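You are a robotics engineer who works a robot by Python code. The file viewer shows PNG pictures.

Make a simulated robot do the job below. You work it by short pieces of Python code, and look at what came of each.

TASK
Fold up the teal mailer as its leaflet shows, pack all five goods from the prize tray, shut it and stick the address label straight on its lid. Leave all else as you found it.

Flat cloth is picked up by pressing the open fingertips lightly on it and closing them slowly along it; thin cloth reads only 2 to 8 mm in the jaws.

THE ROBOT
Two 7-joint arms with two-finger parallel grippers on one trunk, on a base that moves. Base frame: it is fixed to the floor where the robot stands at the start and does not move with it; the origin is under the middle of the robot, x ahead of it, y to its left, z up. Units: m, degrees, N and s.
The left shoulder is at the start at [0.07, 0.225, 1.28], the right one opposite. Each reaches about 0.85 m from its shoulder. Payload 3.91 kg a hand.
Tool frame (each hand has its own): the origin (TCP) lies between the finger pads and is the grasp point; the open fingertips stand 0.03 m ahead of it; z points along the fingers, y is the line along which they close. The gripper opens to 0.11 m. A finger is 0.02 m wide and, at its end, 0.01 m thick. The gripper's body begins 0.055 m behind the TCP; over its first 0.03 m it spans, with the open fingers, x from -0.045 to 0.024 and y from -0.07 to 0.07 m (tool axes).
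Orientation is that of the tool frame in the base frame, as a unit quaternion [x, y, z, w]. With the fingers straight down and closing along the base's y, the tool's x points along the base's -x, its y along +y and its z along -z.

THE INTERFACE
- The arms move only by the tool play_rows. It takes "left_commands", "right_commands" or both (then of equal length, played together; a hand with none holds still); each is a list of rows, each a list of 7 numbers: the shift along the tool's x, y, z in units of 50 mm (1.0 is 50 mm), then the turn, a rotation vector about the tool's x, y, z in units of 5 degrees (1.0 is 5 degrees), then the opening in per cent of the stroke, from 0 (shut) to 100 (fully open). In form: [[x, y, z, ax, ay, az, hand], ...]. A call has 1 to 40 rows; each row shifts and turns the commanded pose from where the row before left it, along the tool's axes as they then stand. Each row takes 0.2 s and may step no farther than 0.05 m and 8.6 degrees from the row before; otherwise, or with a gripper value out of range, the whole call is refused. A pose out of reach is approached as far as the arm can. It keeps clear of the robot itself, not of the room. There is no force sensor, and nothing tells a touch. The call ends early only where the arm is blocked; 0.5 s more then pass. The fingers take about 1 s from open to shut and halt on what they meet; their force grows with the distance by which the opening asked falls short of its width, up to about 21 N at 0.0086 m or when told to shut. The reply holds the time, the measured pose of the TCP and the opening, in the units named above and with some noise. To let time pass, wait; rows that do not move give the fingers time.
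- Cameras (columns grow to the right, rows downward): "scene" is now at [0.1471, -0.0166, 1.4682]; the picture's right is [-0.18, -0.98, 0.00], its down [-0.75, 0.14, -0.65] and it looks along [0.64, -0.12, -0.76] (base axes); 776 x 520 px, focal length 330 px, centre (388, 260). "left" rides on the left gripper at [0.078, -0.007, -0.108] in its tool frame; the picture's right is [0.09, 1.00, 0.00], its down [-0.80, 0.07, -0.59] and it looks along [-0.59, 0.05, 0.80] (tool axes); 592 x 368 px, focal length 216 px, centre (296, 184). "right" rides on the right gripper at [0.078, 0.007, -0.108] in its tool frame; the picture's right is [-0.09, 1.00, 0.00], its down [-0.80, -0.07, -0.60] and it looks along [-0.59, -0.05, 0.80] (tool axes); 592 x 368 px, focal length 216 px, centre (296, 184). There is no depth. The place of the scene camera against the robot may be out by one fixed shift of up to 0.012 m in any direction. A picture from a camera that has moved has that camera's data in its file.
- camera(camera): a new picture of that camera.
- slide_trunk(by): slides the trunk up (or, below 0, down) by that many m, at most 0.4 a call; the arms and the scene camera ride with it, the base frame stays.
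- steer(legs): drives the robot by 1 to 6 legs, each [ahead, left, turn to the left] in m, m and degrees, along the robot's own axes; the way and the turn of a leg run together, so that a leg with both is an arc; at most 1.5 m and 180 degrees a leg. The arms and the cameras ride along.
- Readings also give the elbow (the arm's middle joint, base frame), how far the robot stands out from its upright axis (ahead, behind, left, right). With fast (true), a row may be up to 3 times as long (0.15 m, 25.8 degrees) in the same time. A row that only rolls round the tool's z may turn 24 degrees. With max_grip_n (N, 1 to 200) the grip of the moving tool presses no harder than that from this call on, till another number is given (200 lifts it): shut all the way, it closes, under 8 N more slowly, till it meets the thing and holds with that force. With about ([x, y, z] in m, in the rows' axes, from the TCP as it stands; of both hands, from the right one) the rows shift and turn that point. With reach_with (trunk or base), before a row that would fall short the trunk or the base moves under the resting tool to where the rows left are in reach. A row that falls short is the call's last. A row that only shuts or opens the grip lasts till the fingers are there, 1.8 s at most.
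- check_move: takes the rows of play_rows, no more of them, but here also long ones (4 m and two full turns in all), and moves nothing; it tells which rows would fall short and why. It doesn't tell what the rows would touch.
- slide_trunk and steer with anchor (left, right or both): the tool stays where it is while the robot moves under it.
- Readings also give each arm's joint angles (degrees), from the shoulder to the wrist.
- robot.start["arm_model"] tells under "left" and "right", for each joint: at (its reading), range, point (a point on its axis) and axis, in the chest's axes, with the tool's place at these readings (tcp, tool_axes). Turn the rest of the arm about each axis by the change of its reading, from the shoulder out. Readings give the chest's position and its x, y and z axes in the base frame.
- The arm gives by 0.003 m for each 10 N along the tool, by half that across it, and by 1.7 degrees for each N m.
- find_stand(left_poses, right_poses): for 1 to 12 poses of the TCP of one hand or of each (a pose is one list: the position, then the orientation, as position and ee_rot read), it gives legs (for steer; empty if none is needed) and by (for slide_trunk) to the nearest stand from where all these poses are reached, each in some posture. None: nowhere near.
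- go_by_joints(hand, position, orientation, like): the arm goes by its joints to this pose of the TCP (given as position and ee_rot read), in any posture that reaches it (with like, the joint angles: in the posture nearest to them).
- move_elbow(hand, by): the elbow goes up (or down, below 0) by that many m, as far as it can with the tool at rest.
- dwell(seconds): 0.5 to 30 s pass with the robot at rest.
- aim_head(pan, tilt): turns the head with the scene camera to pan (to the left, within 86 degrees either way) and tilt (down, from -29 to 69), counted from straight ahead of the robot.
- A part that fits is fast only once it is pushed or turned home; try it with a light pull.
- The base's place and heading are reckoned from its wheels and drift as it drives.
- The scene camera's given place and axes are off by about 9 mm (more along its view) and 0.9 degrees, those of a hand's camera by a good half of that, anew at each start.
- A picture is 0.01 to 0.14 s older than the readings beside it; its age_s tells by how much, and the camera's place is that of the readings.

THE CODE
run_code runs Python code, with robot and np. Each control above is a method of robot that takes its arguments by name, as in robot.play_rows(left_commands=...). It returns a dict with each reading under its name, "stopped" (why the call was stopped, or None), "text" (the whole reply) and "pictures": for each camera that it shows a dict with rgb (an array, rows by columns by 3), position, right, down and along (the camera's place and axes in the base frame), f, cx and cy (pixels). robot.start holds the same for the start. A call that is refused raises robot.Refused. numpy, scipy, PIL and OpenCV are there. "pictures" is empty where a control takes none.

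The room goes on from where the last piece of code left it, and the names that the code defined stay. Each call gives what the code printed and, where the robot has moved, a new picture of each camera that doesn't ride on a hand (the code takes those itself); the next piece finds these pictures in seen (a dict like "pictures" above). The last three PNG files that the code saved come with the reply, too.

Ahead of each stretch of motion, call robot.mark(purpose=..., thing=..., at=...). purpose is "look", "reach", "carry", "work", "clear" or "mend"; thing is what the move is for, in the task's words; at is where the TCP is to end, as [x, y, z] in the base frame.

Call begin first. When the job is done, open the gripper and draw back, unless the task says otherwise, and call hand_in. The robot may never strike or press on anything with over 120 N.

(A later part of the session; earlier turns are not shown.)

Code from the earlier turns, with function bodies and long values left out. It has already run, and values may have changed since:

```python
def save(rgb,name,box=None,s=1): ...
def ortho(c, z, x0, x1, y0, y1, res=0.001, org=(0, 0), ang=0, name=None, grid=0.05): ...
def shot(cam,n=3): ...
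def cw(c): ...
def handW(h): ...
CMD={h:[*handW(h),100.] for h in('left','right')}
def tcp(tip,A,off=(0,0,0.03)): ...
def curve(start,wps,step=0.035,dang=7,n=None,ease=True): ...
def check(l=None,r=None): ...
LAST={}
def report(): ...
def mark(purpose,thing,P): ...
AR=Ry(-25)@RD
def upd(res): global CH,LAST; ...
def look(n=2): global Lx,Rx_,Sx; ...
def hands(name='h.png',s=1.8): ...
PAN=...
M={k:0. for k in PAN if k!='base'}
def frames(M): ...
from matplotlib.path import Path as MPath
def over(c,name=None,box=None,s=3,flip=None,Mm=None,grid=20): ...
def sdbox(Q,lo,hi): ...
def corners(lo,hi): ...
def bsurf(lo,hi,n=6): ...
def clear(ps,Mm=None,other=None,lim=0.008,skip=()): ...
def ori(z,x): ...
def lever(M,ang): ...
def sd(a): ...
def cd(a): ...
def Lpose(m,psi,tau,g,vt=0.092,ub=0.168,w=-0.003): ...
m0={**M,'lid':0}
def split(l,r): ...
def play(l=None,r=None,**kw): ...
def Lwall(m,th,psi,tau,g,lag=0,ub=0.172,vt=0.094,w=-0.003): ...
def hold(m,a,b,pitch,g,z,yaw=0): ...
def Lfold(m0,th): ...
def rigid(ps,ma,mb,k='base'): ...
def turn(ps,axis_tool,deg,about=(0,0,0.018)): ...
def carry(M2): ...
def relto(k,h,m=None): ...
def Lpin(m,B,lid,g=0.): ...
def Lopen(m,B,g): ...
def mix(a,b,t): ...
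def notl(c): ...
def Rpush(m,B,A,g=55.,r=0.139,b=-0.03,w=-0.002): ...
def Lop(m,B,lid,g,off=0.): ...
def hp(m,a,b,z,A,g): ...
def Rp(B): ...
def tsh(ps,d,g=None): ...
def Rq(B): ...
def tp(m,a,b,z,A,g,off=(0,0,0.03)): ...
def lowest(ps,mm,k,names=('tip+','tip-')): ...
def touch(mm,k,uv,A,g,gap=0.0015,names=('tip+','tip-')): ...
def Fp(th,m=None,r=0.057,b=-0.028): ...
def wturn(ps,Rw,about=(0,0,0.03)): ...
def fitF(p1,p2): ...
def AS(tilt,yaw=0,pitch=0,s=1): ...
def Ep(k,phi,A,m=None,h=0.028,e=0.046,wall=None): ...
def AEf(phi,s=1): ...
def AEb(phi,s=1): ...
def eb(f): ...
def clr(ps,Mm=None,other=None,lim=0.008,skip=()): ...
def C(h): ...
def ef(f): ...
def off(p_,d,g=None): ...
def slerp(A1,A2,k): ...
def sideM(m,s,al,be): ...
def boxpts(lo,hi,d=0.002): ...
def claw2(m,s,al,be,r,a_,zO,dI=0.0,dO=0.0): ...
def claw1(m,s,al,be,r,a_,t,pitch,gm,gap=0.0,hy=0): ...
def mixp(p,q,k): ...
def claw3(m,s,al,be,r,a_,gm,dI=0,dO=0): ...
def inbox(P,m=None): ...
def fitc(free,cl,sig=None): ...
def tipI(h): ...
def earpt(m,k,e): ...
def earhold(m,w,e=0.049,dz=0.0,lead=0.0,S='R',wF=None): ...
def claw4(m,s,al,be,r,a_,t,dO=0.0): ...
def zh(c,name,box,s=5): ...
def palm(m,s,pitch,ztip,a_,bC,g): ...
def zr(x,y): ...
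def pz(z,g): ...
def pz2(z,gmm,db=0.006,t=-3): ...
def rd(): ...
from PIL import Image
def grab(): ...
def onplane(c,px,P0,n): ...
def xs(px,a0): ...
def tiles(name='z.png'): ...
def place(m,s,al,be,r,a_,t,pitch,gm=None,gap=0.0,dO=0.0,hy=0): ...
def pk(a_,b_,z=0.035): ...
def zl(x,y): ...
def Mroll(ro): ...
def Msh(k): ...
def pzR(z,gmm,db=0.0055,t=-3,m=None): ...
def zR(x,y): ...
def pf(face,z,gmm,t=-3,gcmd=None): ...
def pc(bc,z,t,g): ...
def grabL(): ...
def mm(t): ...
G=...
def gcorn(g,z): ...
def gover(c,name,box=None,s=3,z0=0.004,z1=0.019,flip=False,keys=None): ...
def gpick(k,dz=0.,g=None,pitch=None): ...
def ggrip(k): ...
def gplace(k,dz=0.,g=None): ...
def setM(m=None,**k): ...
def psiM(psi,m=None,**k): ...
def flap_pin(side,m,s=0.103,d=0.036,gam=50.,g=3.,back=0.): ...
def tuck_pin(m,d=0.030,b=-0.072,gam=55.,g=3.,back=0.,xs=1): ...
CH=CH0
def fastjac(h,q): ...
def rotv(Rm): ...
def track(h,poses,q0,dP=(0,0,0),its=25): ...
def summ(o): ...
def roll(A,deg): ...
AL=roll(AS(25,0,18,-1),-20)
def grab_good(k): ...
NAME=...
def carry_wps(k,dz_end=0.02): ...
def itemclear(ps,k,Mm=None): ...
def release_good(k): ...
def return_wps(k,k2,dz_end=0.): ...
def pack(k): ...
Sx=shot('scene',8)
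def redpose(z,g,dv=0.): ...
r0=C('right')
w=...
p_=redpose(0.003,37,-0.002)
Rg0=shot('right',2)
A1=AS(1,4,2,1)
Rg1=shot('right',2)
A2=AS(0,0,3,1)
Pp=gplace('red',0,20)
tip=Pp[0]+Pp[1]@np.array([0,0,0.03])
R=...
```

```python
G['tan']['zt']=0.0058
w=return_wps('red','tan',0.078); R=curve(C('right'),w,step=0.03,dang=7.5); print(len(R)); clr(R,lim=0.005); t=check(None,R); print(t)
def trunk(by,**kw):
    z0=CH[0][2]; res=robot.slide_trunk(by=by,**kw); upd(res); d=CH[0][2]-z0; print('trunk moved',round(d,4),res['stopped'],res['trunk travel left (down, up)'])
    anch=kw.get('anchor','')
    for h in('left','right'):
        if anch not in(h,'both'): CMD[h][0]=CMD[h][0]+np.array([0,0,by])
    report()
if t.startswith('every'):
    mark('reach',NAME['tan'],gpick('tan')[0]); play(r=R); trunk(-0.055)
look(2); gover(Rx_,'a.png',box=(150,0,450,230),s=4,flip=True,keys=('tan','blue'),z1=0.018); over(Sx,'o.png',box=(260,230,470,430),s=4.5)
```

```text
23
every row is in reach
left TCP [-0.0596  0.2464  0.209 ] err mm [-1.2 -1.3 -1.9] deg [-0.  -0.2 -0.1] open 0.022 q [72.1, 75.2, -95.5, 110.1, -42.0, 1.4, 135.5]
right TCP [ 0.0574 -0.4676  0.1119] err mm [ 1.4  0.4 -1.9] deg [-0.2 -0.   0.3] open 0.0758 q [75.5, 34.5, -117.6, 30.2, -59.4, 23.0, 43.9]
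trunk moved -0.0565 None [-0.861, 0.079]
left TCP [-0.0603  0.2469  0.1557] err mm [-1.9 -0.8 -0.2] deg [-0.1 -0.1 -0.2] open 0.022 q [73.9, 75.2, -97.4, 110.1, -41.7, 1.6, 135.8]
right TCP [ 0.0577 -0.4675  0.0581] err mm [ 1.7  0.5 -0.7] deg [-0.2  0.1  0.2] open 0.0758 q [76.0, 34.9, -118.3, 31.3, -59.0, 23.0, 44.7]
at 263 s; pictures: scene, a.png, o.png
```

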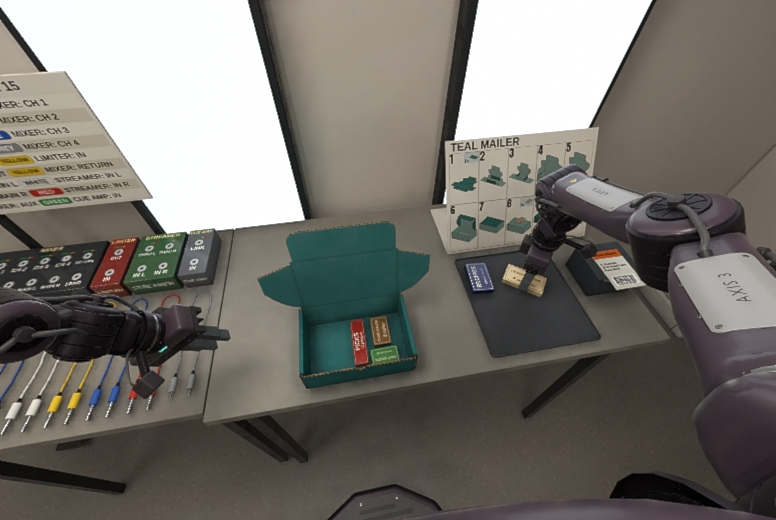

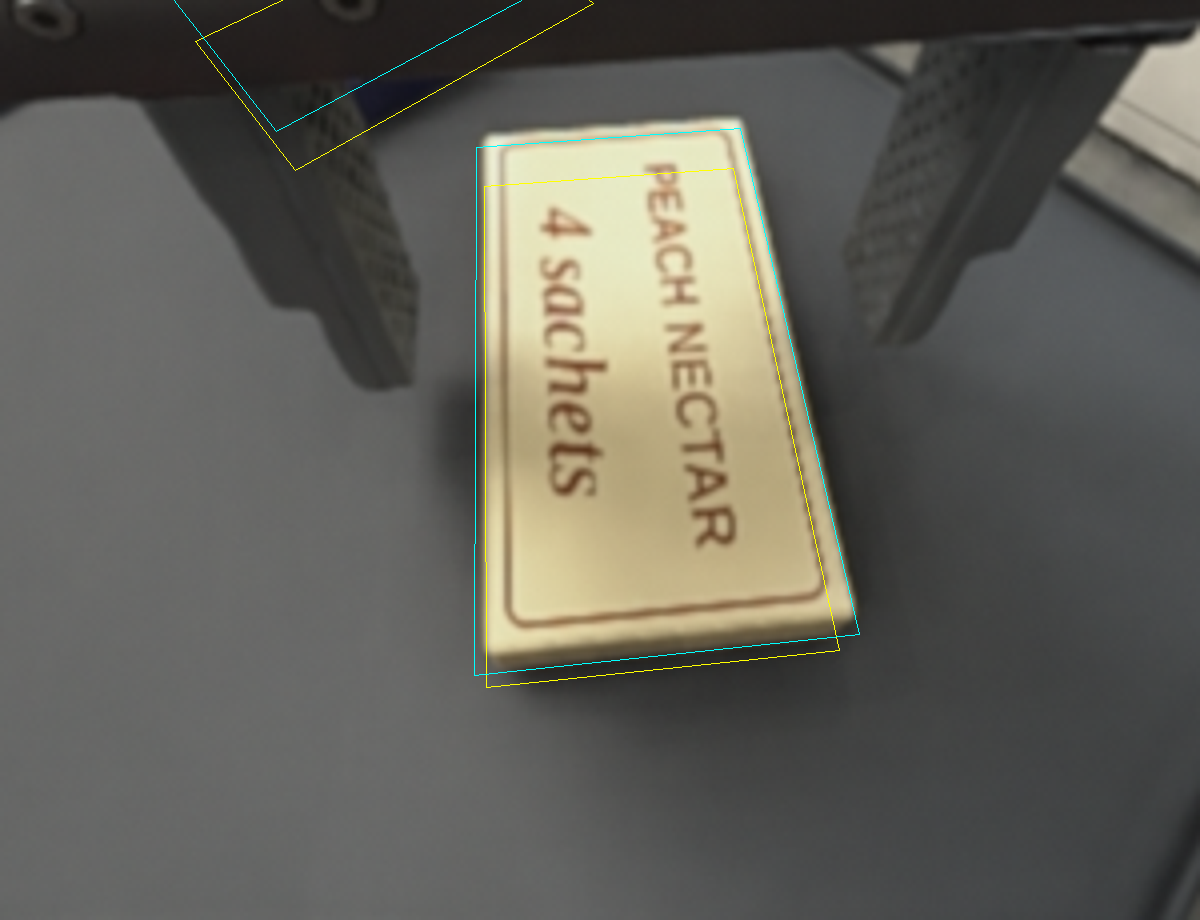

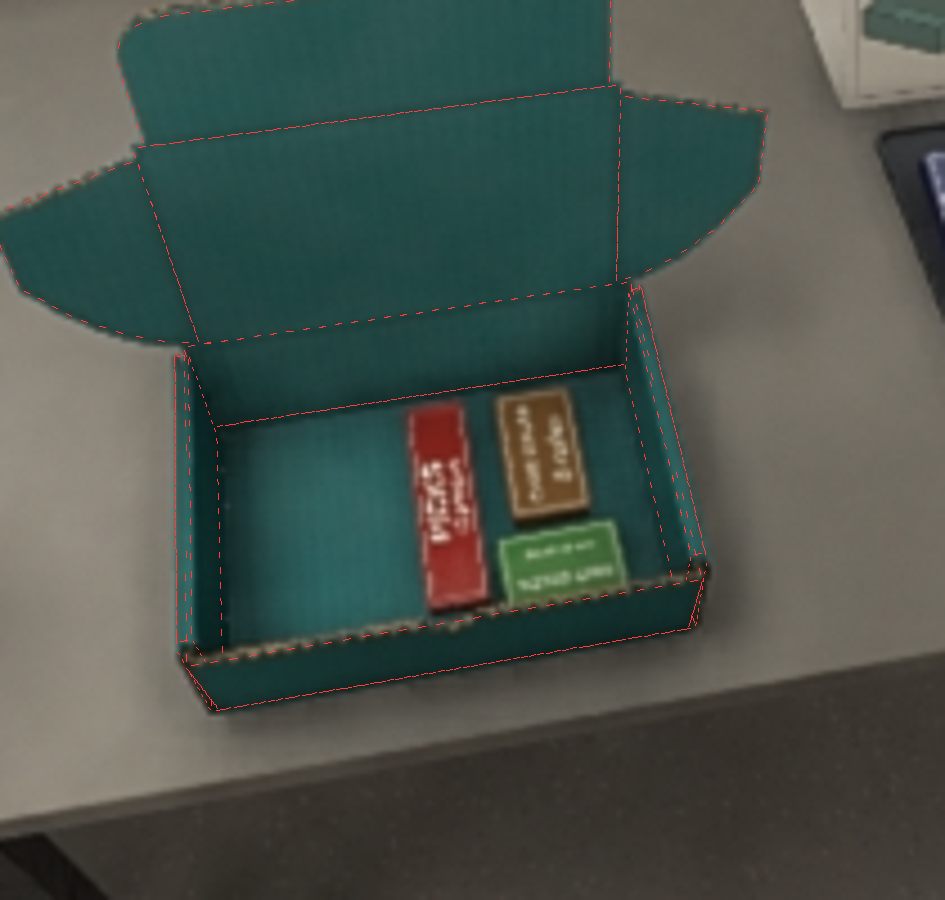

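```python
G['tan'].update(c=(0.0575,-0.466),zt=0.0058,to=(0.004,0.055,0.003),h=0.016)
def ggrip(k): return (G[k]['W']*1000-8.5)/1.1
w=carry_wps('tan',0.022)+[gplace('tan')]; R=curve(gpick('tan',0,ggrip('tan')),w,step=0.03); t=check(None,[gpick('tan')]+R); print(t)
if t.startswith('every'): print(pack('tan'))
look(2); hands('h.png')
```

```text
every row is in reach
27 min item clearance (21, 'B')
[(26, [('tip+', 'base', 4), ('tip-', 'base', 4)])]
False
at 263 s; pictures: scene, h.png
```

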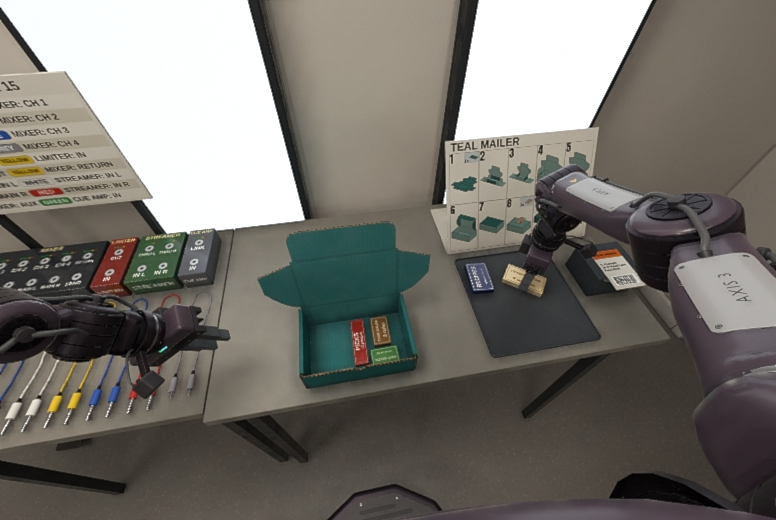

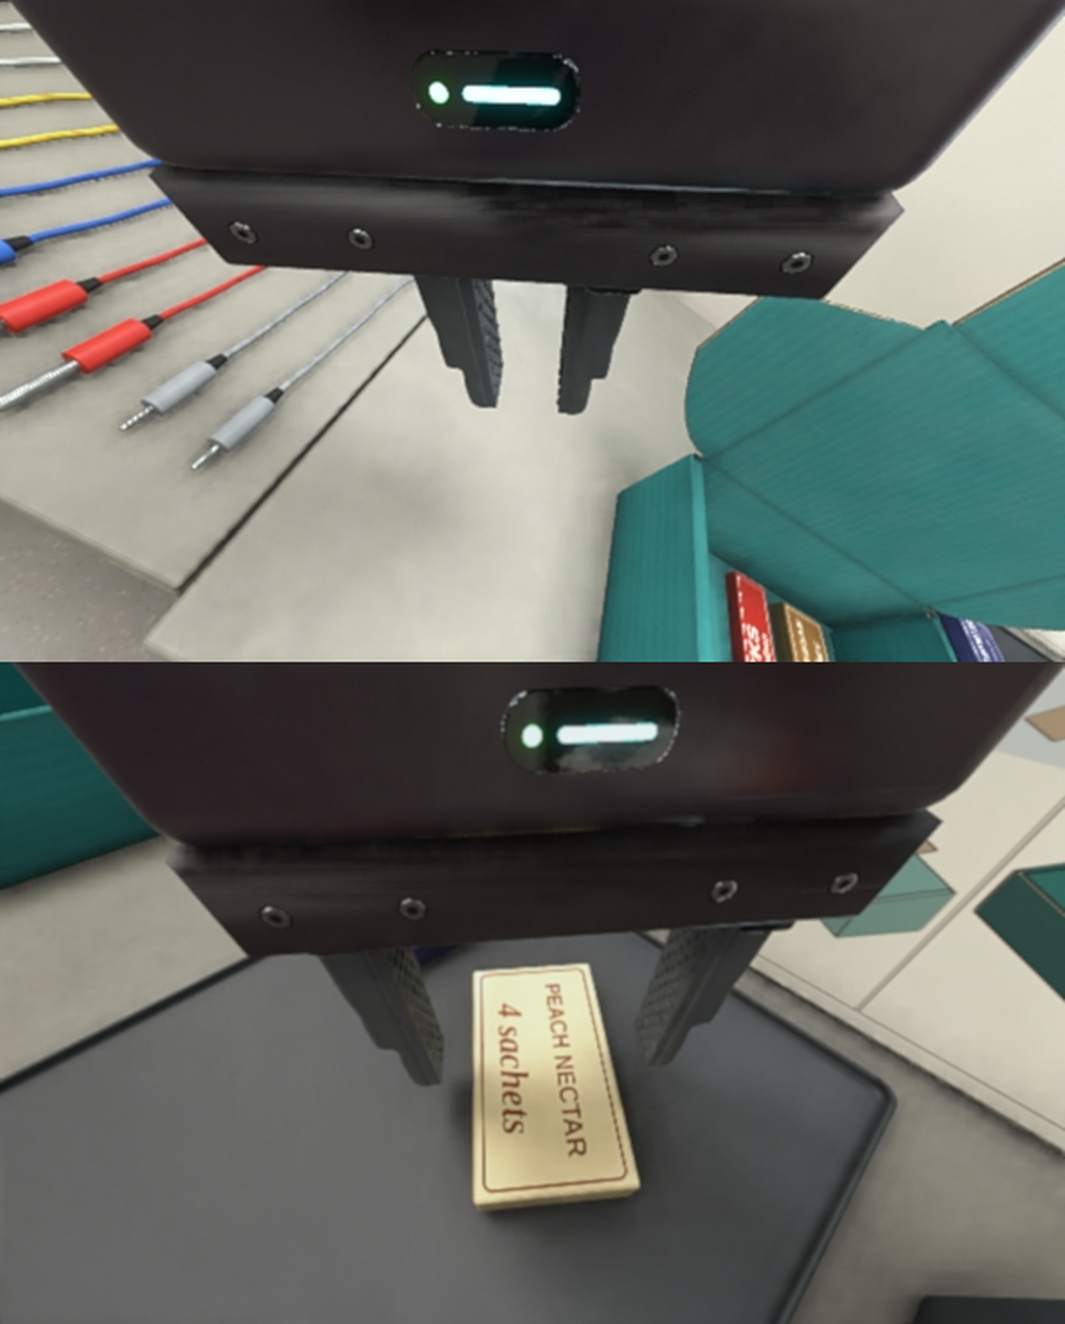

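```python
def pack(k):
    w=carry_wps(k,0.022)+[gplace(k)]; R=curve(gpick(k,0,ggrip(k)),w,step=0.033); ic=itemclear(R,k); print(len(R),'min item clearance',min(ic))
    bad=[(i,o) for i,o in((i,[x for x in clear(p_,lim=0.004) if x[1] not in('base','table')]) for i,p_ in enumerate(R)) if o]; print(bad)
    if min(ic)[0]<6 or bad: return False
    op=grab_good(k); print('grip z',handW('right')[0].round(4))
    if abs(op-G[k]['W'])>0.005: print('unexpected width'); return False
    G[k]['Wm']=op+0.0005
    mark('carry',NAME[k],gplace(k)[0])
    if not play(r=R+[R[-1]]): return False
    if LAST['right_opening']<op-0.003: print('lost it'); return False
    release_good(k); return True
print(pack('tan'))
look(2); hands('h.png')
```

```text
25 min item clearance (21, 'B')
[]
opening 0.0554 W 0.057
grip z [ 0.0588 -0.4678  0.0346]
left TCP [-0.061   0.2472  0.1546] err mm [-2.6 -0.4 -1.2] deg [-0.  -0.1 -0.2] open 0.022 q [73.9, 75.1, -97.3, 110.1, -41.8, 1.5, 136.0]
right TCP [-0.0429  0.0379  0.0334] err mm [ 0.5 -1.5 -2.4] deg [-0.  -0.1  0.1] open 0.0554 q [70.6, -3.2, -105.6, 55.9, -67.2, -8.5, 150.7]
released at [-0.0421  0.0393  0.0357] 0.0615
True
at 272 s; pictures: scene, h.png
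```

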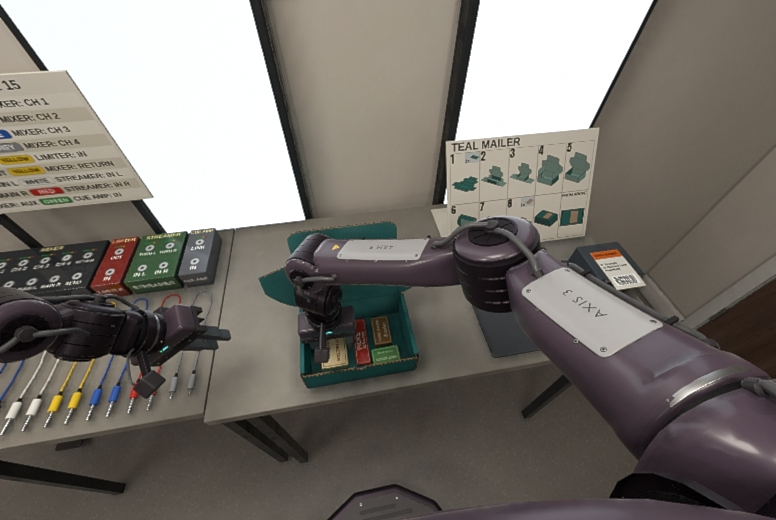

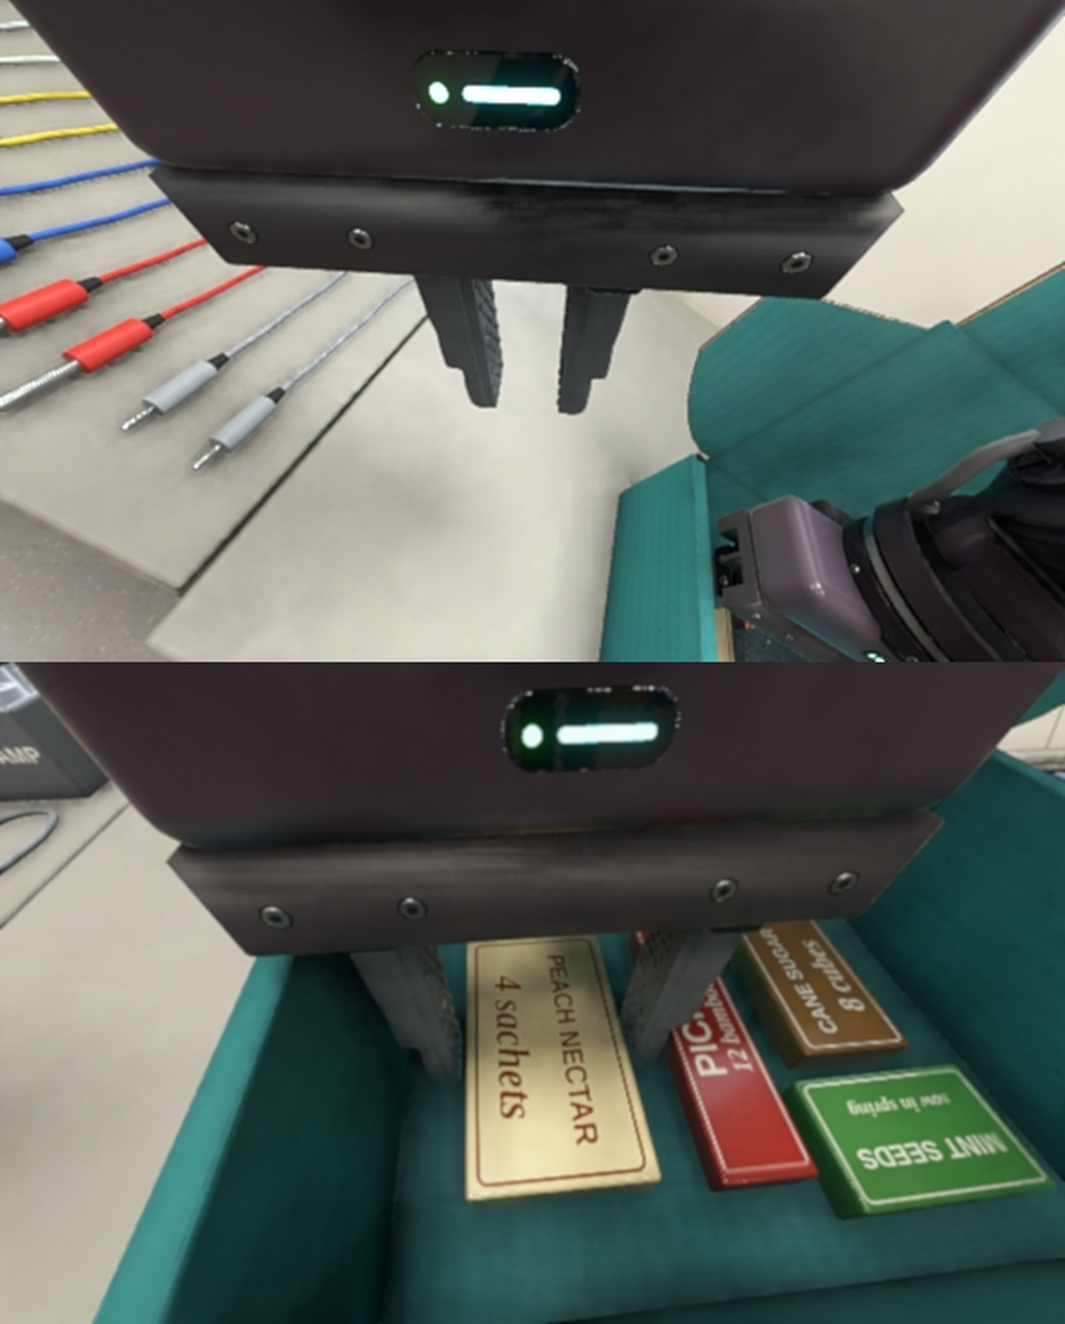

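```python
G['blue'].update(op=78,zt=0.0058,c=(0.0825,-0.353))
w=return_wps('tan','blue',0.024); w[-1]=off(w[-1],(0,-0.006,0)); w[-2]=off(w[-2],(0,-0.006,0)); w[-3]=off(w[-3],(-0.012,-0.025,0)); R=curve(C('right'),w,step=0.033); print(len(R)); clr(R,lim=0.006); t=check(None,R+[gpick('blue')]); print(t)
if t.startswith('every'):
    mark('reach',NAME['blue'],gpick('blue')[0]); play(r=R)
look(3); gover(Rx_,'a.png',box=(150,0,450,230),s=4,flip=True,keys=('blue',),z1=0.018); over(Sx,'o.png',box=(260,230,470,430),s=4.5)
Image.fromarray(np.hstack([np.array(ortho(cw(Rx_),z,0.0,0.15,-0.40,-0.29,0.0002,grid=0.01)) for z in(0.004,0.008)])).save('b.png')
```

```text
22
every row is in reach
left TCP [-0.0605  0.247   0.1545] err mm [-2.1 -0.7 -1.3] deg [-0.1 -0.  -0.2] open 0.022 q [73.7, 75.1, -97.5, 110.0, -41.5, 1.5, 135.7]
right TCP [ 0.0831 -0.3594  0.0566] err mm [ 0.6 -0.4 -3.2] deg [ 0.1 -0.1  0. ] open 0.0776 q [74.2, 27.6, -106.3, 33.9, -64.5, 11.0, 105.4]
at 278 s; pictures: scene, a.png, o.png, b.png
```

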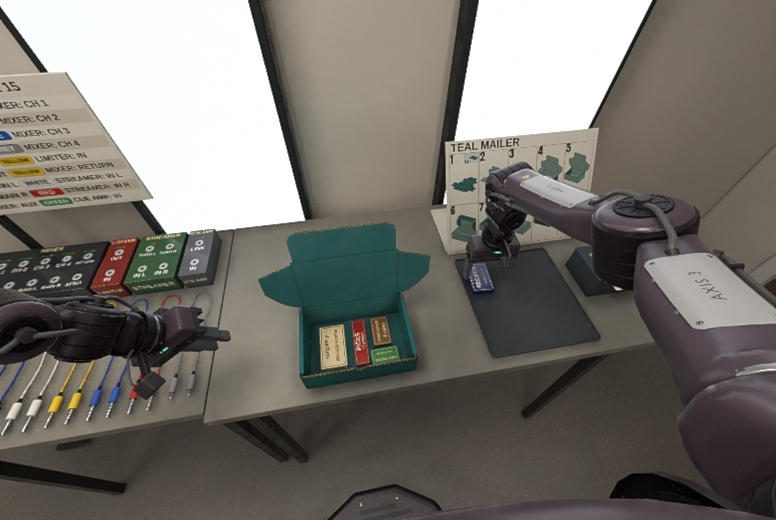

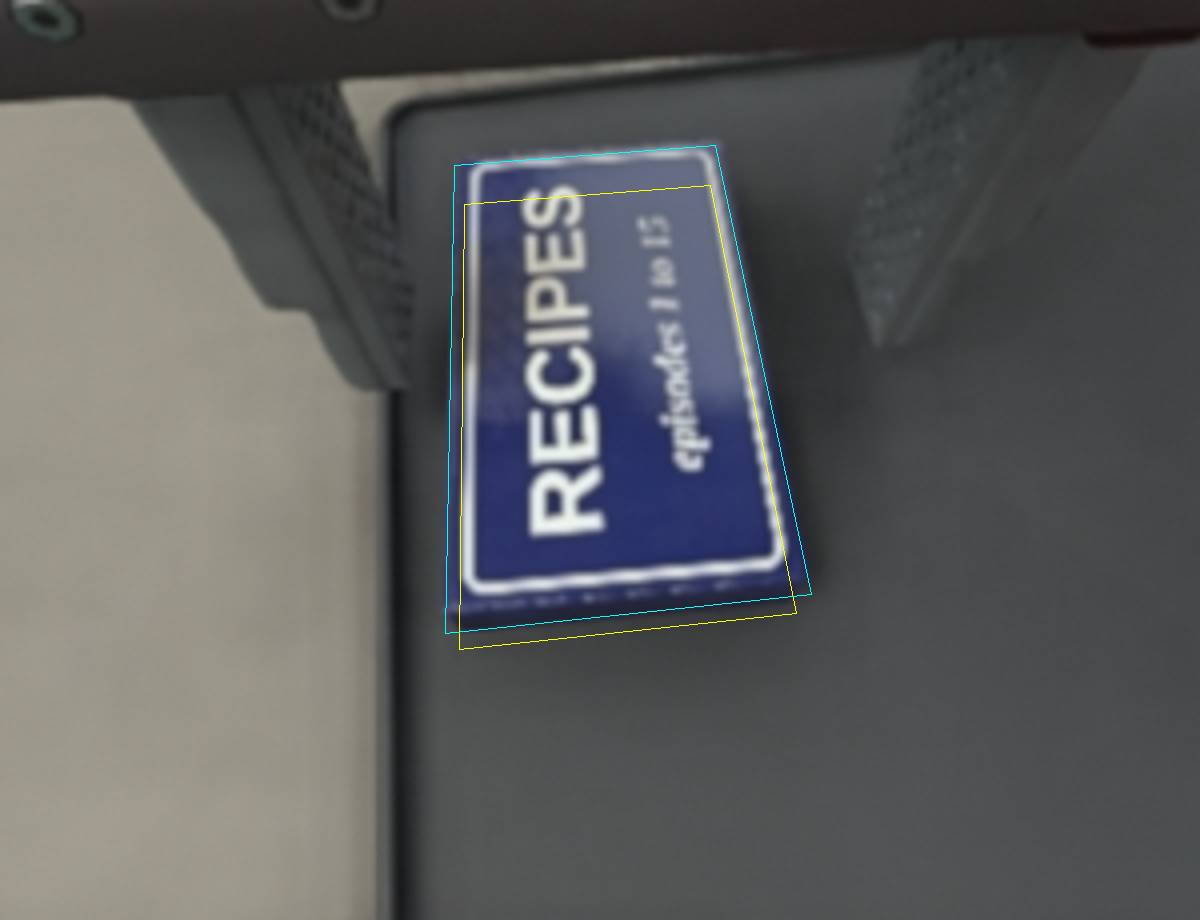

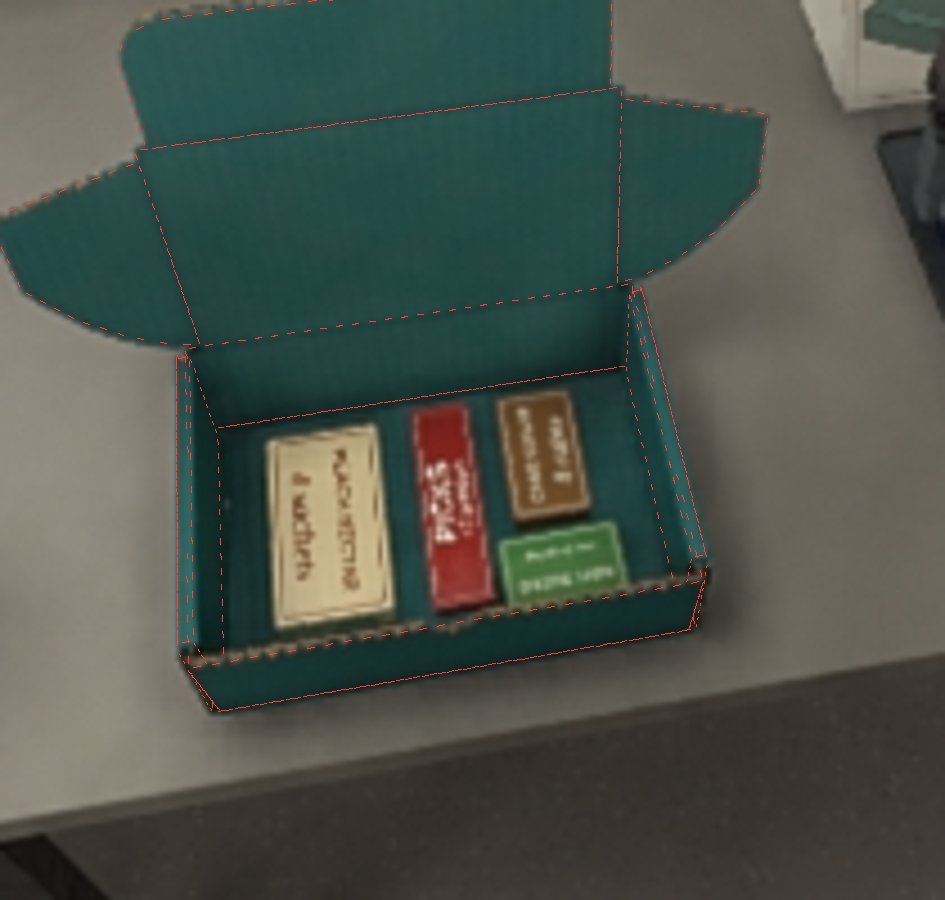

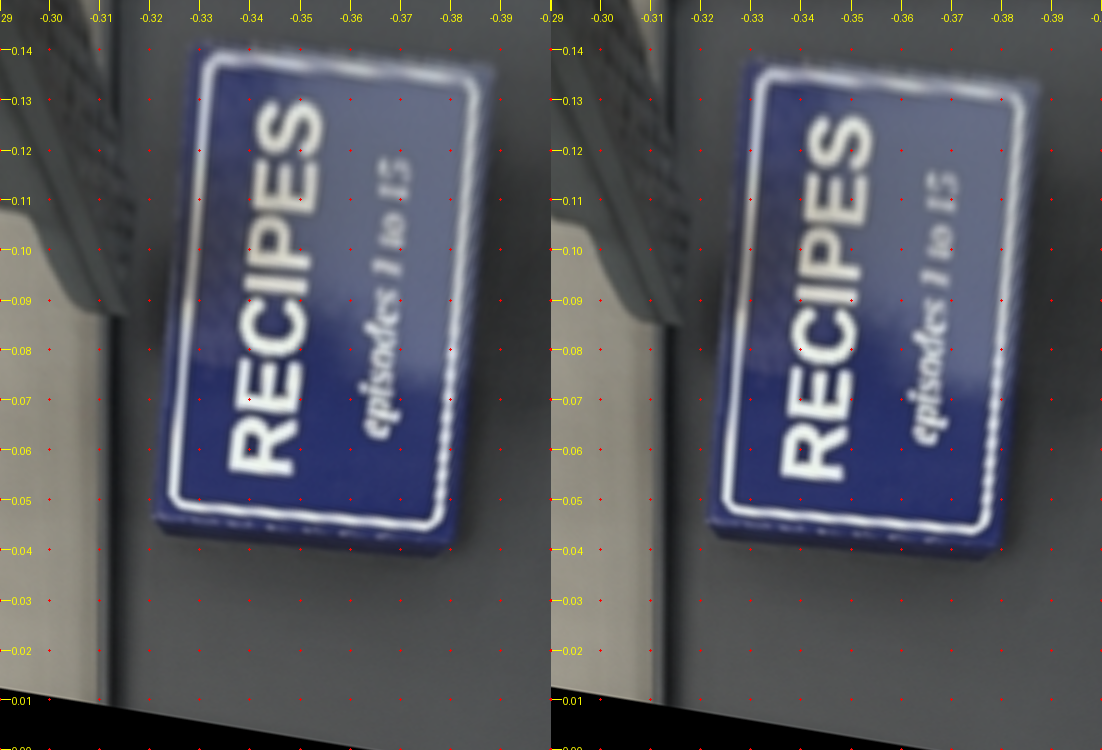

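```python
G['blue'].update(c=(0.0835,-0.3655),zt=0.007,h=0.015,to=(0.002,0.054,0.003+0.0155-0.0015))
p1=off(gpick('blue',0.009),(0,0.0045,0)); p2=gpick('blue')
g_=ggrip('blue'); w=carry_wps('blue',0.02)+[gplace('blue')]; w[1]=off(w[1],(-0.012,-0.025,0)); R=curve(gpick('blue',0,g_),w,step=0.033); ic=itemclear(R,'blue'); print(len(R),min(ic)); clr(R,lim=0.005); t=check(None,[p1,p2]+R); print(t)
if t.startswith('every'):
    mark('reach',NAME['blue'],p2[0]); play(r=[mixp(C('right'),p1,0.7),p1,mixp(p1,p2,0.5),p2,p2])
    play(r=[gpick('blue',0,g_)],quiet=True); op=LAST['right_opening']; print(op,handW('right')[0].round(4))
look(2); zh(Rx_,'a.png',(350,230,850,700),s=4)
```

```text
23 (27, 'pR')
every row is in reach
left TCP [-0.0604  0.2474  0.1542] err mm [-2.  -0.3 -1.7] deg [-0.1 -0.  -0.2] open 0.022 q [73.7, 75.2, -97.5, 110.0, -41.5, 1.5, 135.7]
right TCP [ 0.0848 -0.3652  0.0348] err mm [ 1.3  0.3 -2.2] deg [ 0.   0.1 -0. ] open 0.0776 q [71.7, 22.2, -112.0, 24.0, -61.3, 18.0, 104.3]
0.0548 [ 0.0845 -0.3645  0.0343]
at 280 s; pictures: scene, a.png
```

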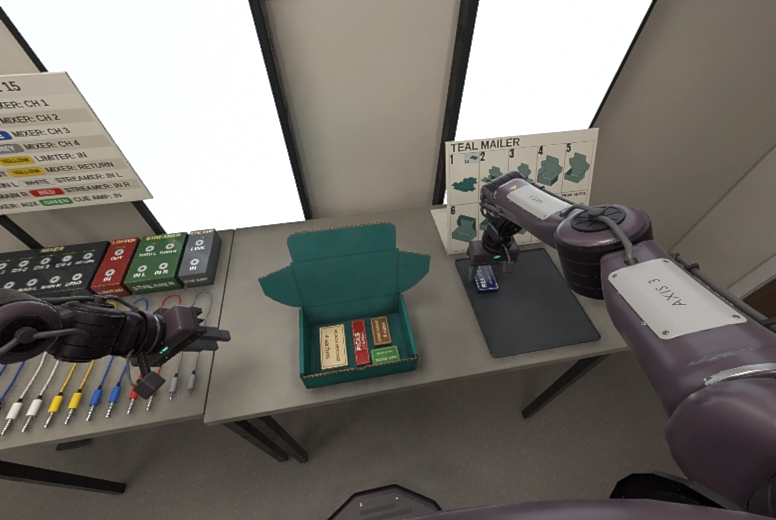

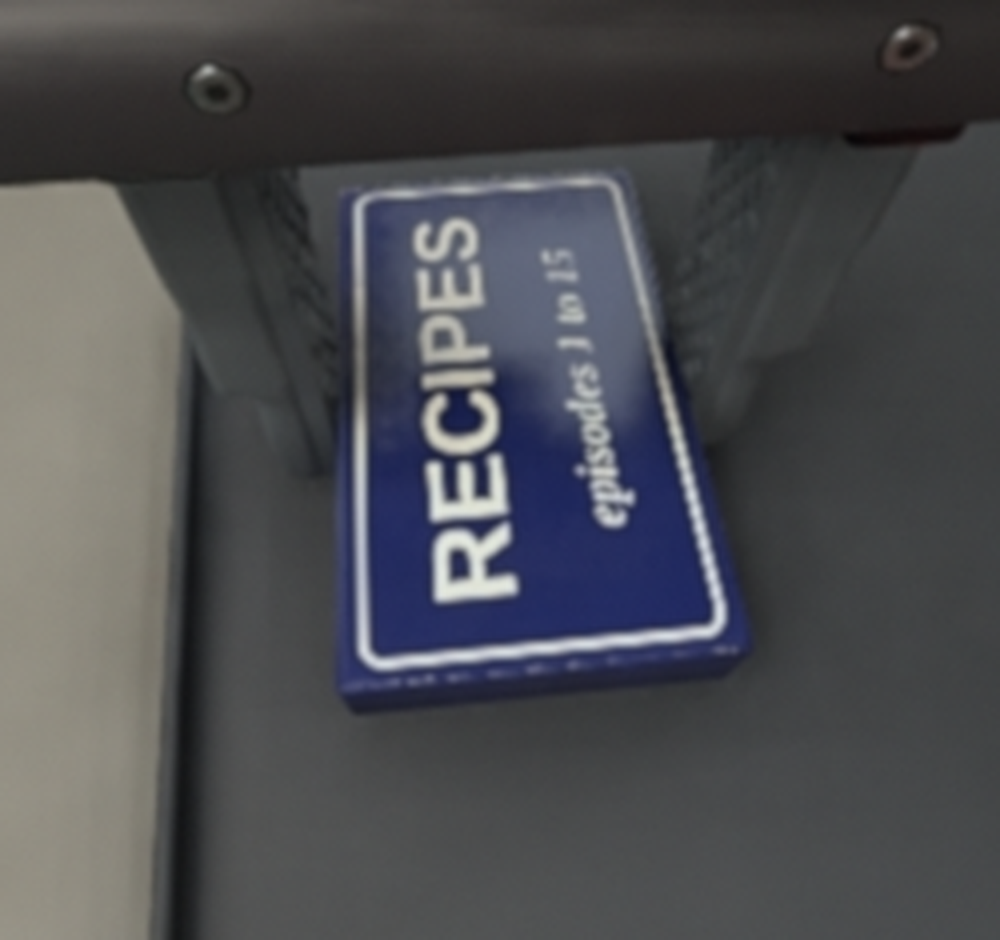

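```python
G['blue']['Wm']=0.0553
mark('carry',NAME['blue'],gplace('blue')[0]); ok=play(r=R+[R[-1]]); print(LAST['right_opening'])
if ok and LAST['right_opening']>0.052: release_good('blue')
look(2); hands('h.png')
```

```text
left TCP [-0.0597  0.2473  0.1558] err mm [-1.3 -0.4 -0.1] deg [-0.1 -0.1 -0.2] open 0.022 q [73.9, 75.1, -97.4, 110.2, -41.8, 1.4, 135.9]
right TCP [-0.046   0.0392  0.0508] err mm [-0.6  0.8 -0.2] deg [ 0.1 -0.1 -0. ] open 0.0548 q [72.4, -1.9, -105.2, 59.7, -68.4, -8.1, 153.1]
0.0548
released at [-0.0453  0.0399  0.0483] 0.0605
at 286 s; pictures: scene, h.png
```

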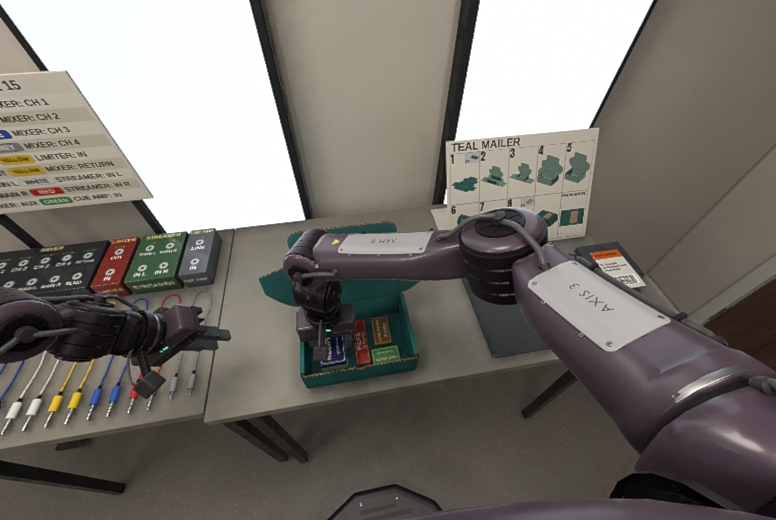

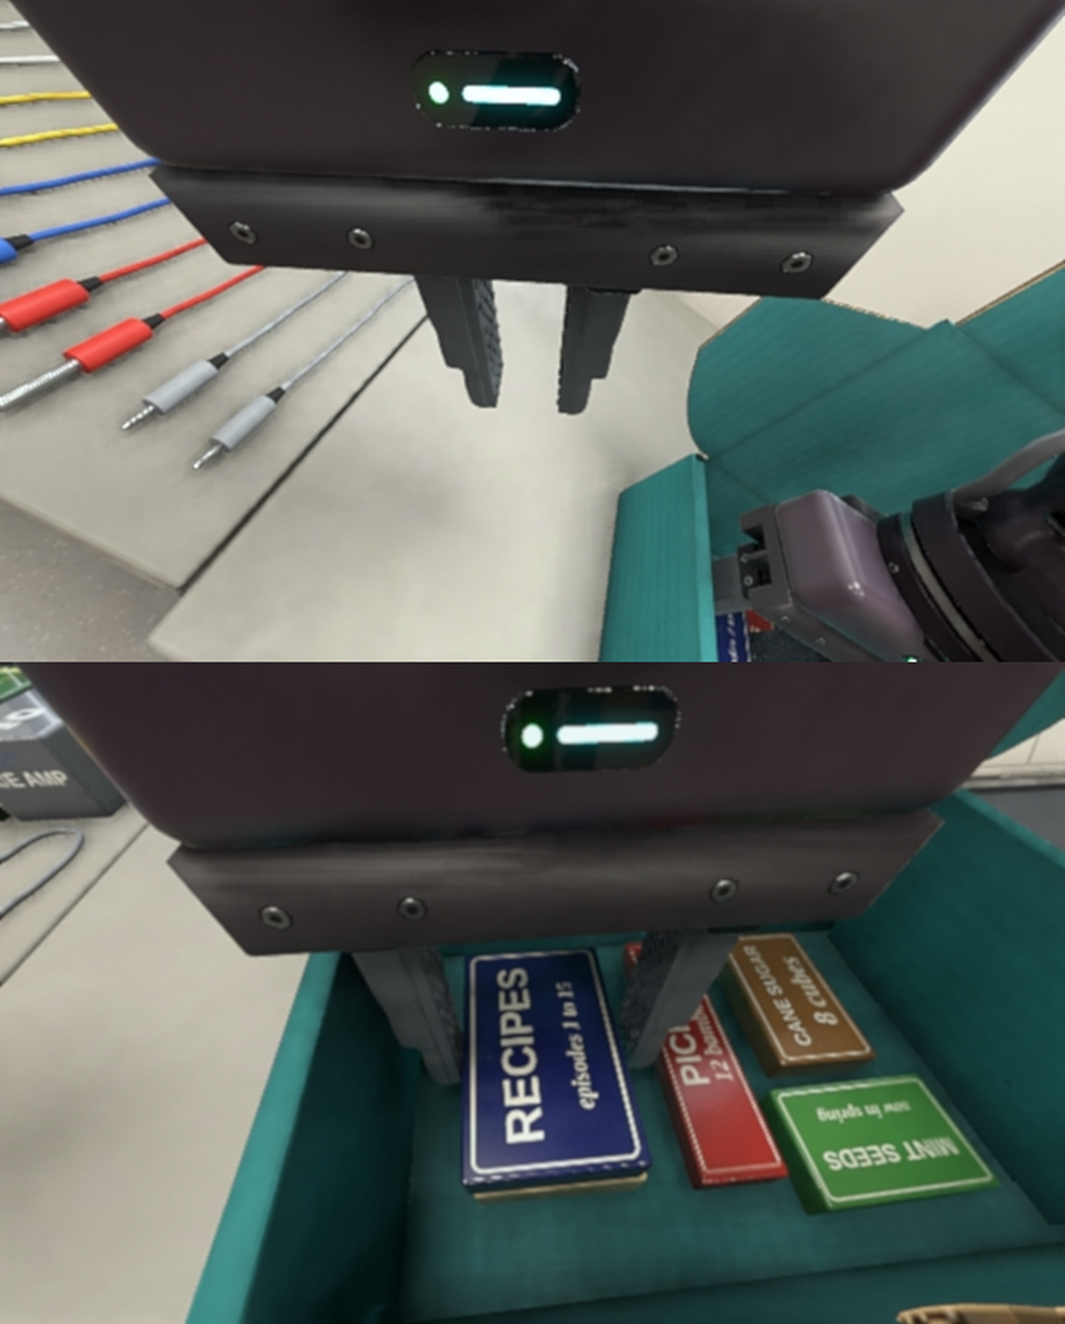

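```python
def clawA(side,th=50.,p=10.,rho=40.,cam='front'):
    s=1 if side=='right' else -1; th,p,rho=np.radians([th,p,rho])
    z=np.array([np.sin(p),s*np.sin(th)*np.cos(p),-np.cos(th)*np.cos(p)])
    e1=np.array([1.,0,0])-z*z[0]; e1/=np.linalg.norm(e1); e2=np.cross(z,e1); e2*=np.sign(e2[2])
    yr=np.cos(rho)*e1+np.sin(rho)*e2; x=np.cross(yr,z)
    if (x[0]<0)!=(cam=='front'): x=-x
    A=ori(z,x); return A,np.sign(A[:,1]@yr)
def fpts(g,sgn,n=9,zlo=-0.055):
    """surface points of one finger in tool axes"""
    h=g/100*0.11/2; P=[]
    for z in np.r_[np.linspace(zlo,0.008,22),np.linspace(0.0081,0.028,11),0.03]:
        t=0.015 if z<=0.008 else (0.01 if z<0.029 else 0.008); w=0.01 if z<0.029 else 0.008
        for x in np.linspace(-w,w,n): P+=[(x,sgn*h,z),(x,sgn*(h+t),z)]
        for y in np.linspace(0,t,4)[1:-1]: P+=[(-w,sgn*(h+y),z),(w,sgn*(h+y),z)]
    return np.array(P)
from matplotlib.path import Path as MPath
PP={k:MPath(np.array(PAN[k][3])) for k in PAN}
def gap(pose,k,m,sgn,outer=True):
    """signed gap from one finger to the outer (or inner) face of a panel, over the panel's outline"""
    R_,t_=frames(m)[k]; Q=((fpts(pose[2],sgn)@pose[1].T+pose[0])-t_)@R_; ins=PP[k].contains_points(Q[:,:2])
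    if not ins.any(): return 1.,None
    w=(-Q[ins,2] if outer else Q[ins,2])-0.0012; i=np.argmin(w); return w[i],Q[ins][i]
def sweep_pose(side,m,A,sr,s,d,g,gp=0.):
    """front fingertip on the outer face of the side flap at (s,d)"""
    k='fL' if side=='left' else 'fR'; sg=1 if side=='left' else -1; R_,t_=frames(m)[k]; n=-R_[:,2]
    h=g/100*0.11/2; tipc=np.array([0,-sr*(h+0.004),0.03]); P=R_@np.array([0.152+s,sg*(0.105+d),0])+t_+n*0.008-A@tipc
    for it in range(3):
        w,_=gap((P,A,g),k,m,-sr); P=P-n*(w-gp)
    return (P,A,float(g))
AL,srL=clawA('left'); AR,srR=clawA('right',cam='rear'); print(AL.round(2),srL,AR.round(2),srR)
m0=psiM(-8)
for side,A,sr in(('left',AL,srL),('right',AR,srR)):
    k='fL' if side=='left' else 'fR'; ps=[]
    for f_ in(0,15,30,45,60,75,92):
        m=setM(m0,**{k:f_}); p_=sweep_pose(side,m,A,sr,0.062,0.048,58); ps.append(p_)
        w,q=gap(p_,'lid',m,sr); print(side,f_,p_[0].round(3),'rear gap',round(w*1000,1),None if q is None else q.round(3),[c for c in clear(p_,m,lim=0.006) if c[1]!=k or c[0][:3] not in('tip','fin')])
    q0=LAST[side+'_joint angles']
    if side=='left': pre=[mixp(C('left'),ps[0],k_) for k_ in(.33,.66)]
    else:
        tk=[tuck_pin(psiM(-3-5*t/108,tuck=t),xs=-1) for t in(0,18,36,54,72,90,108)]
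        pre=[mixp(C('right'),tk[0],k_) for k_ in(.2,.4,.6,.8)]+tk+[mixp(tk[-1],ps[0],k_) for k_ in(.25,.5,.75)]
        for t,p_ in zip((0,18,36,54,72,90,108),tk): print('tuck',t,p_[0].round(3),[c for c in clear(p_,psiM(-3-5*t/108,tuck=t),lim=0.01) if c[1]!='tuck' or c[0][:3] not in('tip','fin')])
    o=track(side,pre+ps,q0); print(summ(o)); print([x[0].round(0).tolist() for x in o[len(pre)-4::3]])
```

```text
Traceback (most recent call last):
  File "code187", line 16, in <module>
    from matplotlib.path import Path as MPath
ModuleNotFoundError: No module named 'matplotlib'
at 286 s; pictures: none, as the robot has not moved
```

```python
def pin_poly(poly,Q):
    x,y=Q[:,0],Q[:,1]; ins=np.zeros(len(Q),bool); n=len(poly)
    for i in range(n):
        (x1,y1),(x2,y2)=poly[i],poly[(i+1)%n]
        if y1!=y2: ins^=((y1>y)!=(y2>y))&(x<(x2-x1)*(y-y1)/(y2-y1)+x1)
    return ins
def gap(pose,k,m,sgn,outer=True):
    R_,t_=frames(m)[k]; Q=((fpts(pose[2],sgn)@pose[1].T+pose[0])-t_)@R_; ins=pin_poly(PAN[k][3],Q)
    if not ins.any(): return 1.,None
    w=(-Q[ins,2] if outer else Q[ins,2])-0.0012; i=np.argmin(w); return w[i],Q[ins][i]
def sweep_pose(side,m,A,sr,s,d,g,gp=0.):
    k='fL' if side=='left' else 'fR'; sg=1 if side=='left' else -1; R_,t_=frames(m)[k]; n=-R_[:,2]
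    h=g/100*0.11/2; tipc=np.array([0,-sr*(h+0.004),0.03]); P=R_@np.array([0.152+s,sg*(0.105+d),0])+t_+n*0.008-A@tipc
    for it in range(3):
        w,_=gap((P,A,g),k,m,-sr); P=P-n*(w-gp)
    return (P,A,float(g))
AL,srL=clawA('left'); AR,srR=clawA('right',cam='rear'); print(AL.round(2),srL,AR.round(2),srR)
m0=psiM(-8)
for side,A,sr in(('left',AL,srL),('right',AR,srR)):
    k='fL' if side=='left' else 'fR'; ps=[]
    for f_ in(0,15,30,45,60,75,92):
        m=setM(m0,**{k:f_}); p_=sweep_pose(side,m,A,sr,0.062,0.048,58); ps.append(p_)
        w,q=gap(p_,'lid',m,sr); print(side,f_,p_[0].round(3),'rear gap',round(w*1000,1),None if q is None else q.round(3),[c for c in clear(p_,m,lim=0.006) if c[1]!=k or c[0][:3] not in('tip','fin')])
    q0=LAST[side+'_joint angles']
    if side=='left': pre=[mixp(C('left'),ps[0],k_) for k_ in(.33,.66)]
    else:
        tk=[tuck_pin(psiM(-3-5*t/108,tuck=t),xs=-1) for t in(0,18,36,54,72,90,108)]
        pre=[mixp(C('right'),tk[0],k_) for k_ in(.2,.4,.6,.8)]+tk+[mixp(tk[-1],ps[0],k_) for k_ in(.25,.5,.75)]
        for t,p_ in zip((0,18,36,54,72,90,108),tk): print('tuck',t,p_[0].round(3),[c for c in clear(p_,psiM(-3-5*t/108,tuck=t),lim=0.01) if c[1]!='tuck' or c[0][:3] not in('tip','fin')])
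    o=track(side,pre+ps,q0); print(summ(o)); print([x[0].round(0).tolist() for x in o[::2]])
```

```text
[[-0.63 -0.75  0.17]
 [-0.58  0.31 -0.75]
 [ 0.52 -0.58 -0.63]] -1.0 [[ 0.63 -0.75  0.17]
 [-0.58 -0.31  0.75]
 [-0.52 -0.58 -0.63]] -1.0
left 0 [0.085 0.149 0.177] rear gap 1000.0 None []
left 15 [0.065 0.151 0.18 ] rear gap 1000.0 None []
left 30 [0.048 0.148 0.182] rear gap 1000.0 None []
left 45 [0.036 0.142 0.184] rear gap 1000.0 None []
left 60 [0.025 0.133 0.185] rear gap 1000.0 None [('tip-', 'lid', 5)]
left 75 [0.017 0.121 0.186] rear gap -9.4 [0.269 0.104 0.008] [('tip-', 'lid', -5), ('fin-', 'lid', 5)]
left 92 [0.014 0.106 0.187] rear gap -18.5 [0.281 0.105 0.017] [('tip-', 'lid', -4), ('fin-', 'lid', -2)]
err 0.0 margin [22, 13, 9, 10, 10, 9, 9, 8, 7] sv 0.063
[[72.0, 64.0, -91.0, 97.0, -45.0, 12.0, 150.0], [61.0, 41.0, -68.0, 64.0, -56.0, 24.0, 163.0], [49.0, 44.0, -52.0, 75.0, -62.0, 15.0, 162.0], [41.0, 44.0, -43.0, 82.0, -65.0, 9.0, 163.0], [37.0, 41.0, -38.0, 86.0, -67.0, 4.0, 164.0]]
right 0 [ 0.083 -0.18   0.177] rear gap 1000.0 None []
right 15 [ 0.064 -0.183  0.18 ] rear gap 1000.0 None []
right 30 [ 0.047 -0.18   0.182] rear gap 1000.0 None []
right 45 [ 0.035 -0.174  0.184] rear gap 1000.0 None []
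right 60 [ 0.024 -0.164  0.185] rear gap 1000.0 None [('tip-', 'lid', 5)]
right 75 [ 0.017 -0.152  0.186] rear gap -9.5 [ 0.269 -0.104  0.008] [('tip-', 'lid', -5), ('fin-', 'lid', 5)]
right 92 [ 0.013 -0.137  0.187] rear gap -18.5 [ 0.281 -0.104  0.017] [('tip-', 'lid', -5), ('fin-', 'lid', -2)]
tuck 0 [ 0.04  -0.112  0.272] []
tuck 18 [ 0.028 -0.112  0.27 ] []
tuck 36 [ 0.018 -0.112  0.264] []
tuck 54 [ 0.009 -0.112  0.255] []
tuck 72 [ 0.003 -0.112  0.243] []
tuck 90 [ 0.002 -0.112  0.229] []
tuck 108 [ 0.004 -0.112  0.215] []
err 0.0 margin [25, 36, 43, 43, 42, 44, 40, 35, 35, 40, 44, 48, 49, 50, 47, 48, 49, 50, 51, 51, 51] sv 0.078
[[78.0, 15.0, -105.0, 80.0, -58.0, -10.0, 138.0], [84.0, 41.0, -104.0, 96.0, -39.0, 5.0, 95.0], [89.0, 48.0, -104.0, 82.0, -36.0, 44.0, 54.0], [82.0, 62.0, -102.0, 103.0, -18.0, 20.0, 31.0], [66.0, 66.0, -102.0, 108.0, 11.0, 12.0, -4.0], [49.0, 56.0, -100.0, 94.0, 39.0, 25.0, -32.0], [62.0, 60.0, -97.0, 93.0, 3.0, 22.0, -13.0], [77.0, 48.0, -100.0, 71.0, -33.0, 36.0, 0.0], [75.0, 54.0, -98.0, 82.0, -33.0, 32.0, 1.0], [73.0, 57.0, -96.0, 89.0, -33.0, 27.0, 2.0], [72.0, 57.0, -94.0, 92.0, -32.0, 23.0, 4.0]]
at 286 s; pictures: none, as the robot has not moved
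```

```python
def gap2(pose,k,m,outer=True): return min((gap(pose,k,m,s_,outer) for s_ in(1,-1)),key=lambda x:x[0])
def push_pose(k,m,A,pu,pv,g=0.,gp=0.,tipc=(0,0,0.026)):
    """closed fingertips on the outer face of panel k, centred over its point (pu,pv)"""
    R_,t_=frames(m)[k]; n=-R_[:,2]; P=R_@np.array([pu,pv,0])+t_+n*0.012-A@np.array(tipc)
    for it in range(3):
        w,_=gap2((P,A,g),k,m); P=P-n*(w-gp)
    return (P,A,float(g))
def flap_push(side,m,A,s=0.078,d=0.055,gp=0.):
    return push_pose('fL' if side=='left' else 'fR',m,A,0.152+s,(0.105+d)*(1 if side=='left' else -1),0.,gp)
AL=clawA('left',52,8,75)[0]; AR=clawA('right',52,8,15,cam='rear')[0]
m0=psiM(-12,tuck=60)
for side,A in(('left',AL),('right',AR)):
    k='fL' if side=='left' else 'fR'; ps=[]
    for psi,f_ in((-12,0),(-12,15),(-10,30),(-8,45),(-6,60),(-4,75),(-2,91),(12,91),(26,91),(36,91),(41,91)):
        m=psiM(psi,m0,fL=f_,fR=f_); p_=flap_push(side,m,A); ps.append(p_)
        print(side,psi,f_,p_[0].round(3),(gap2(p_,k,m)[1][:2]*[1,1 if side=='left' else -1]-[.152,.105]).round(3),[c for c in clear(p_,m,lim=0.008) if c[1]!=k or c[0][:3] not in('tip','fin')])
    q0=LAST[side+'_joint angles']
    if side=='left': pre=[mixp(C('left'),ps[0],k_) for k_ in(.33,.66)]
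    else: pre=[mixp(C('right'),tk[0],k_) for k_ in(.2,.4,.6,.8)]+tk+[mixp(tk[-1],ps[0],k_) for k_ in(.25,.5,.75)]
    o=track(side,pre+ps,q0); print(summ(o)); print([x[0].round(0).tolist() for x in o[-11::5]])
```

```text
left -12 0 [0.061 0.164 0.168] [0.107 0.067] []
left -12 15 [0.042 0.166 0.171] [0.105 0.069] []
left -10 30 [0.025 0.164 0.175] [0.085 0.05 ] []
left -8 45 [0.009 0.158 0.176] [0.085 0.053] []
left -6 60 [-0.005  0.149  0.177] [0.085 0.057] []
left -4 75 [-0.017  0.136  0.176] [0.085 0.059] []
left -2 91 [-0.025  0.12   0.175] [0.086 0.062] []
left 12 91 [-0.043  0.12   0.16 ] [0.087 0.06 ] []
left 26 91 [-0.057  0.12   0.141] [0.088 0.058] []
left 36 91 [-0.063  0.12   0.126] [0.088 0.056] []
left 41 91 [-0.066  0.12   0.118] [0.088 0.055] []
err 0.0 margin [34, 33, 33, 33, 32, 31, 31, 30, 29, 30, 32, 34, 35] sv 0.073
[[69.0, 48.0, -89.0, 71.0, -41.0, 35.0, 138.0], [59.0, 58.0, -79.0, 94.0, -40.0, 23.0, 142.0], [46.0, 59.0, -75.0, 97.0, -35.0, 17.0, 137.0]]
right -12 0 [ 0.067 -0.196  0.166] [0.091 0.068] []
right -12 15 [ 0.044 -0.198  0.171] [0.09  0.068] []
right -10 30 [ 0.026 -0.196  0.174] [0.079 0.055] []
right -8 45 [ 0.009 -0.191  0.176] [0.08  0.059] []
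right -6 60 [-0.006 -0.18   0.177] [0.08  0.062] []
right -4 75 [-0.018 -0.166  0.176] [0.08  0.065] []
right -2 91 [-0.026 -0.15   0.175] [0.084 0.049] []
right 12 91 [-0.044 -0.15   0.16 ] [0.082 0.048] []
right 26 91 [-0.057 -0.15   0.141] [0.08  0.047] []
right 36 91 [-0.064 -0.15   0.126] [0.079 0.047] []
right 41 91 [-0.066 -0.15   0.118] [0.078 0.047] [('tip+', 'sR', 8), ('tip+', 'pR', 8)]
err 0.0 margin [25, 36, 43, 43, 42, 44, 40, 35, 35, 40, 44, 47, 49, 52, 48, 48, 49, 49, 50, 48, 46, 44, 44, 45, 45] sv 0.074
[[73.0, 49.0, -97.0, 70.0, -35.0, 40.0, 21.0], [68.0, 62.0, -93.0, 95.0, -32.0, 27.0, 25.0], [58.0, 63.0, -93.0, 98.0, -26.0, 22.0, 21.0]]
at 286 s; pictures: none, as the robot has not moved
```

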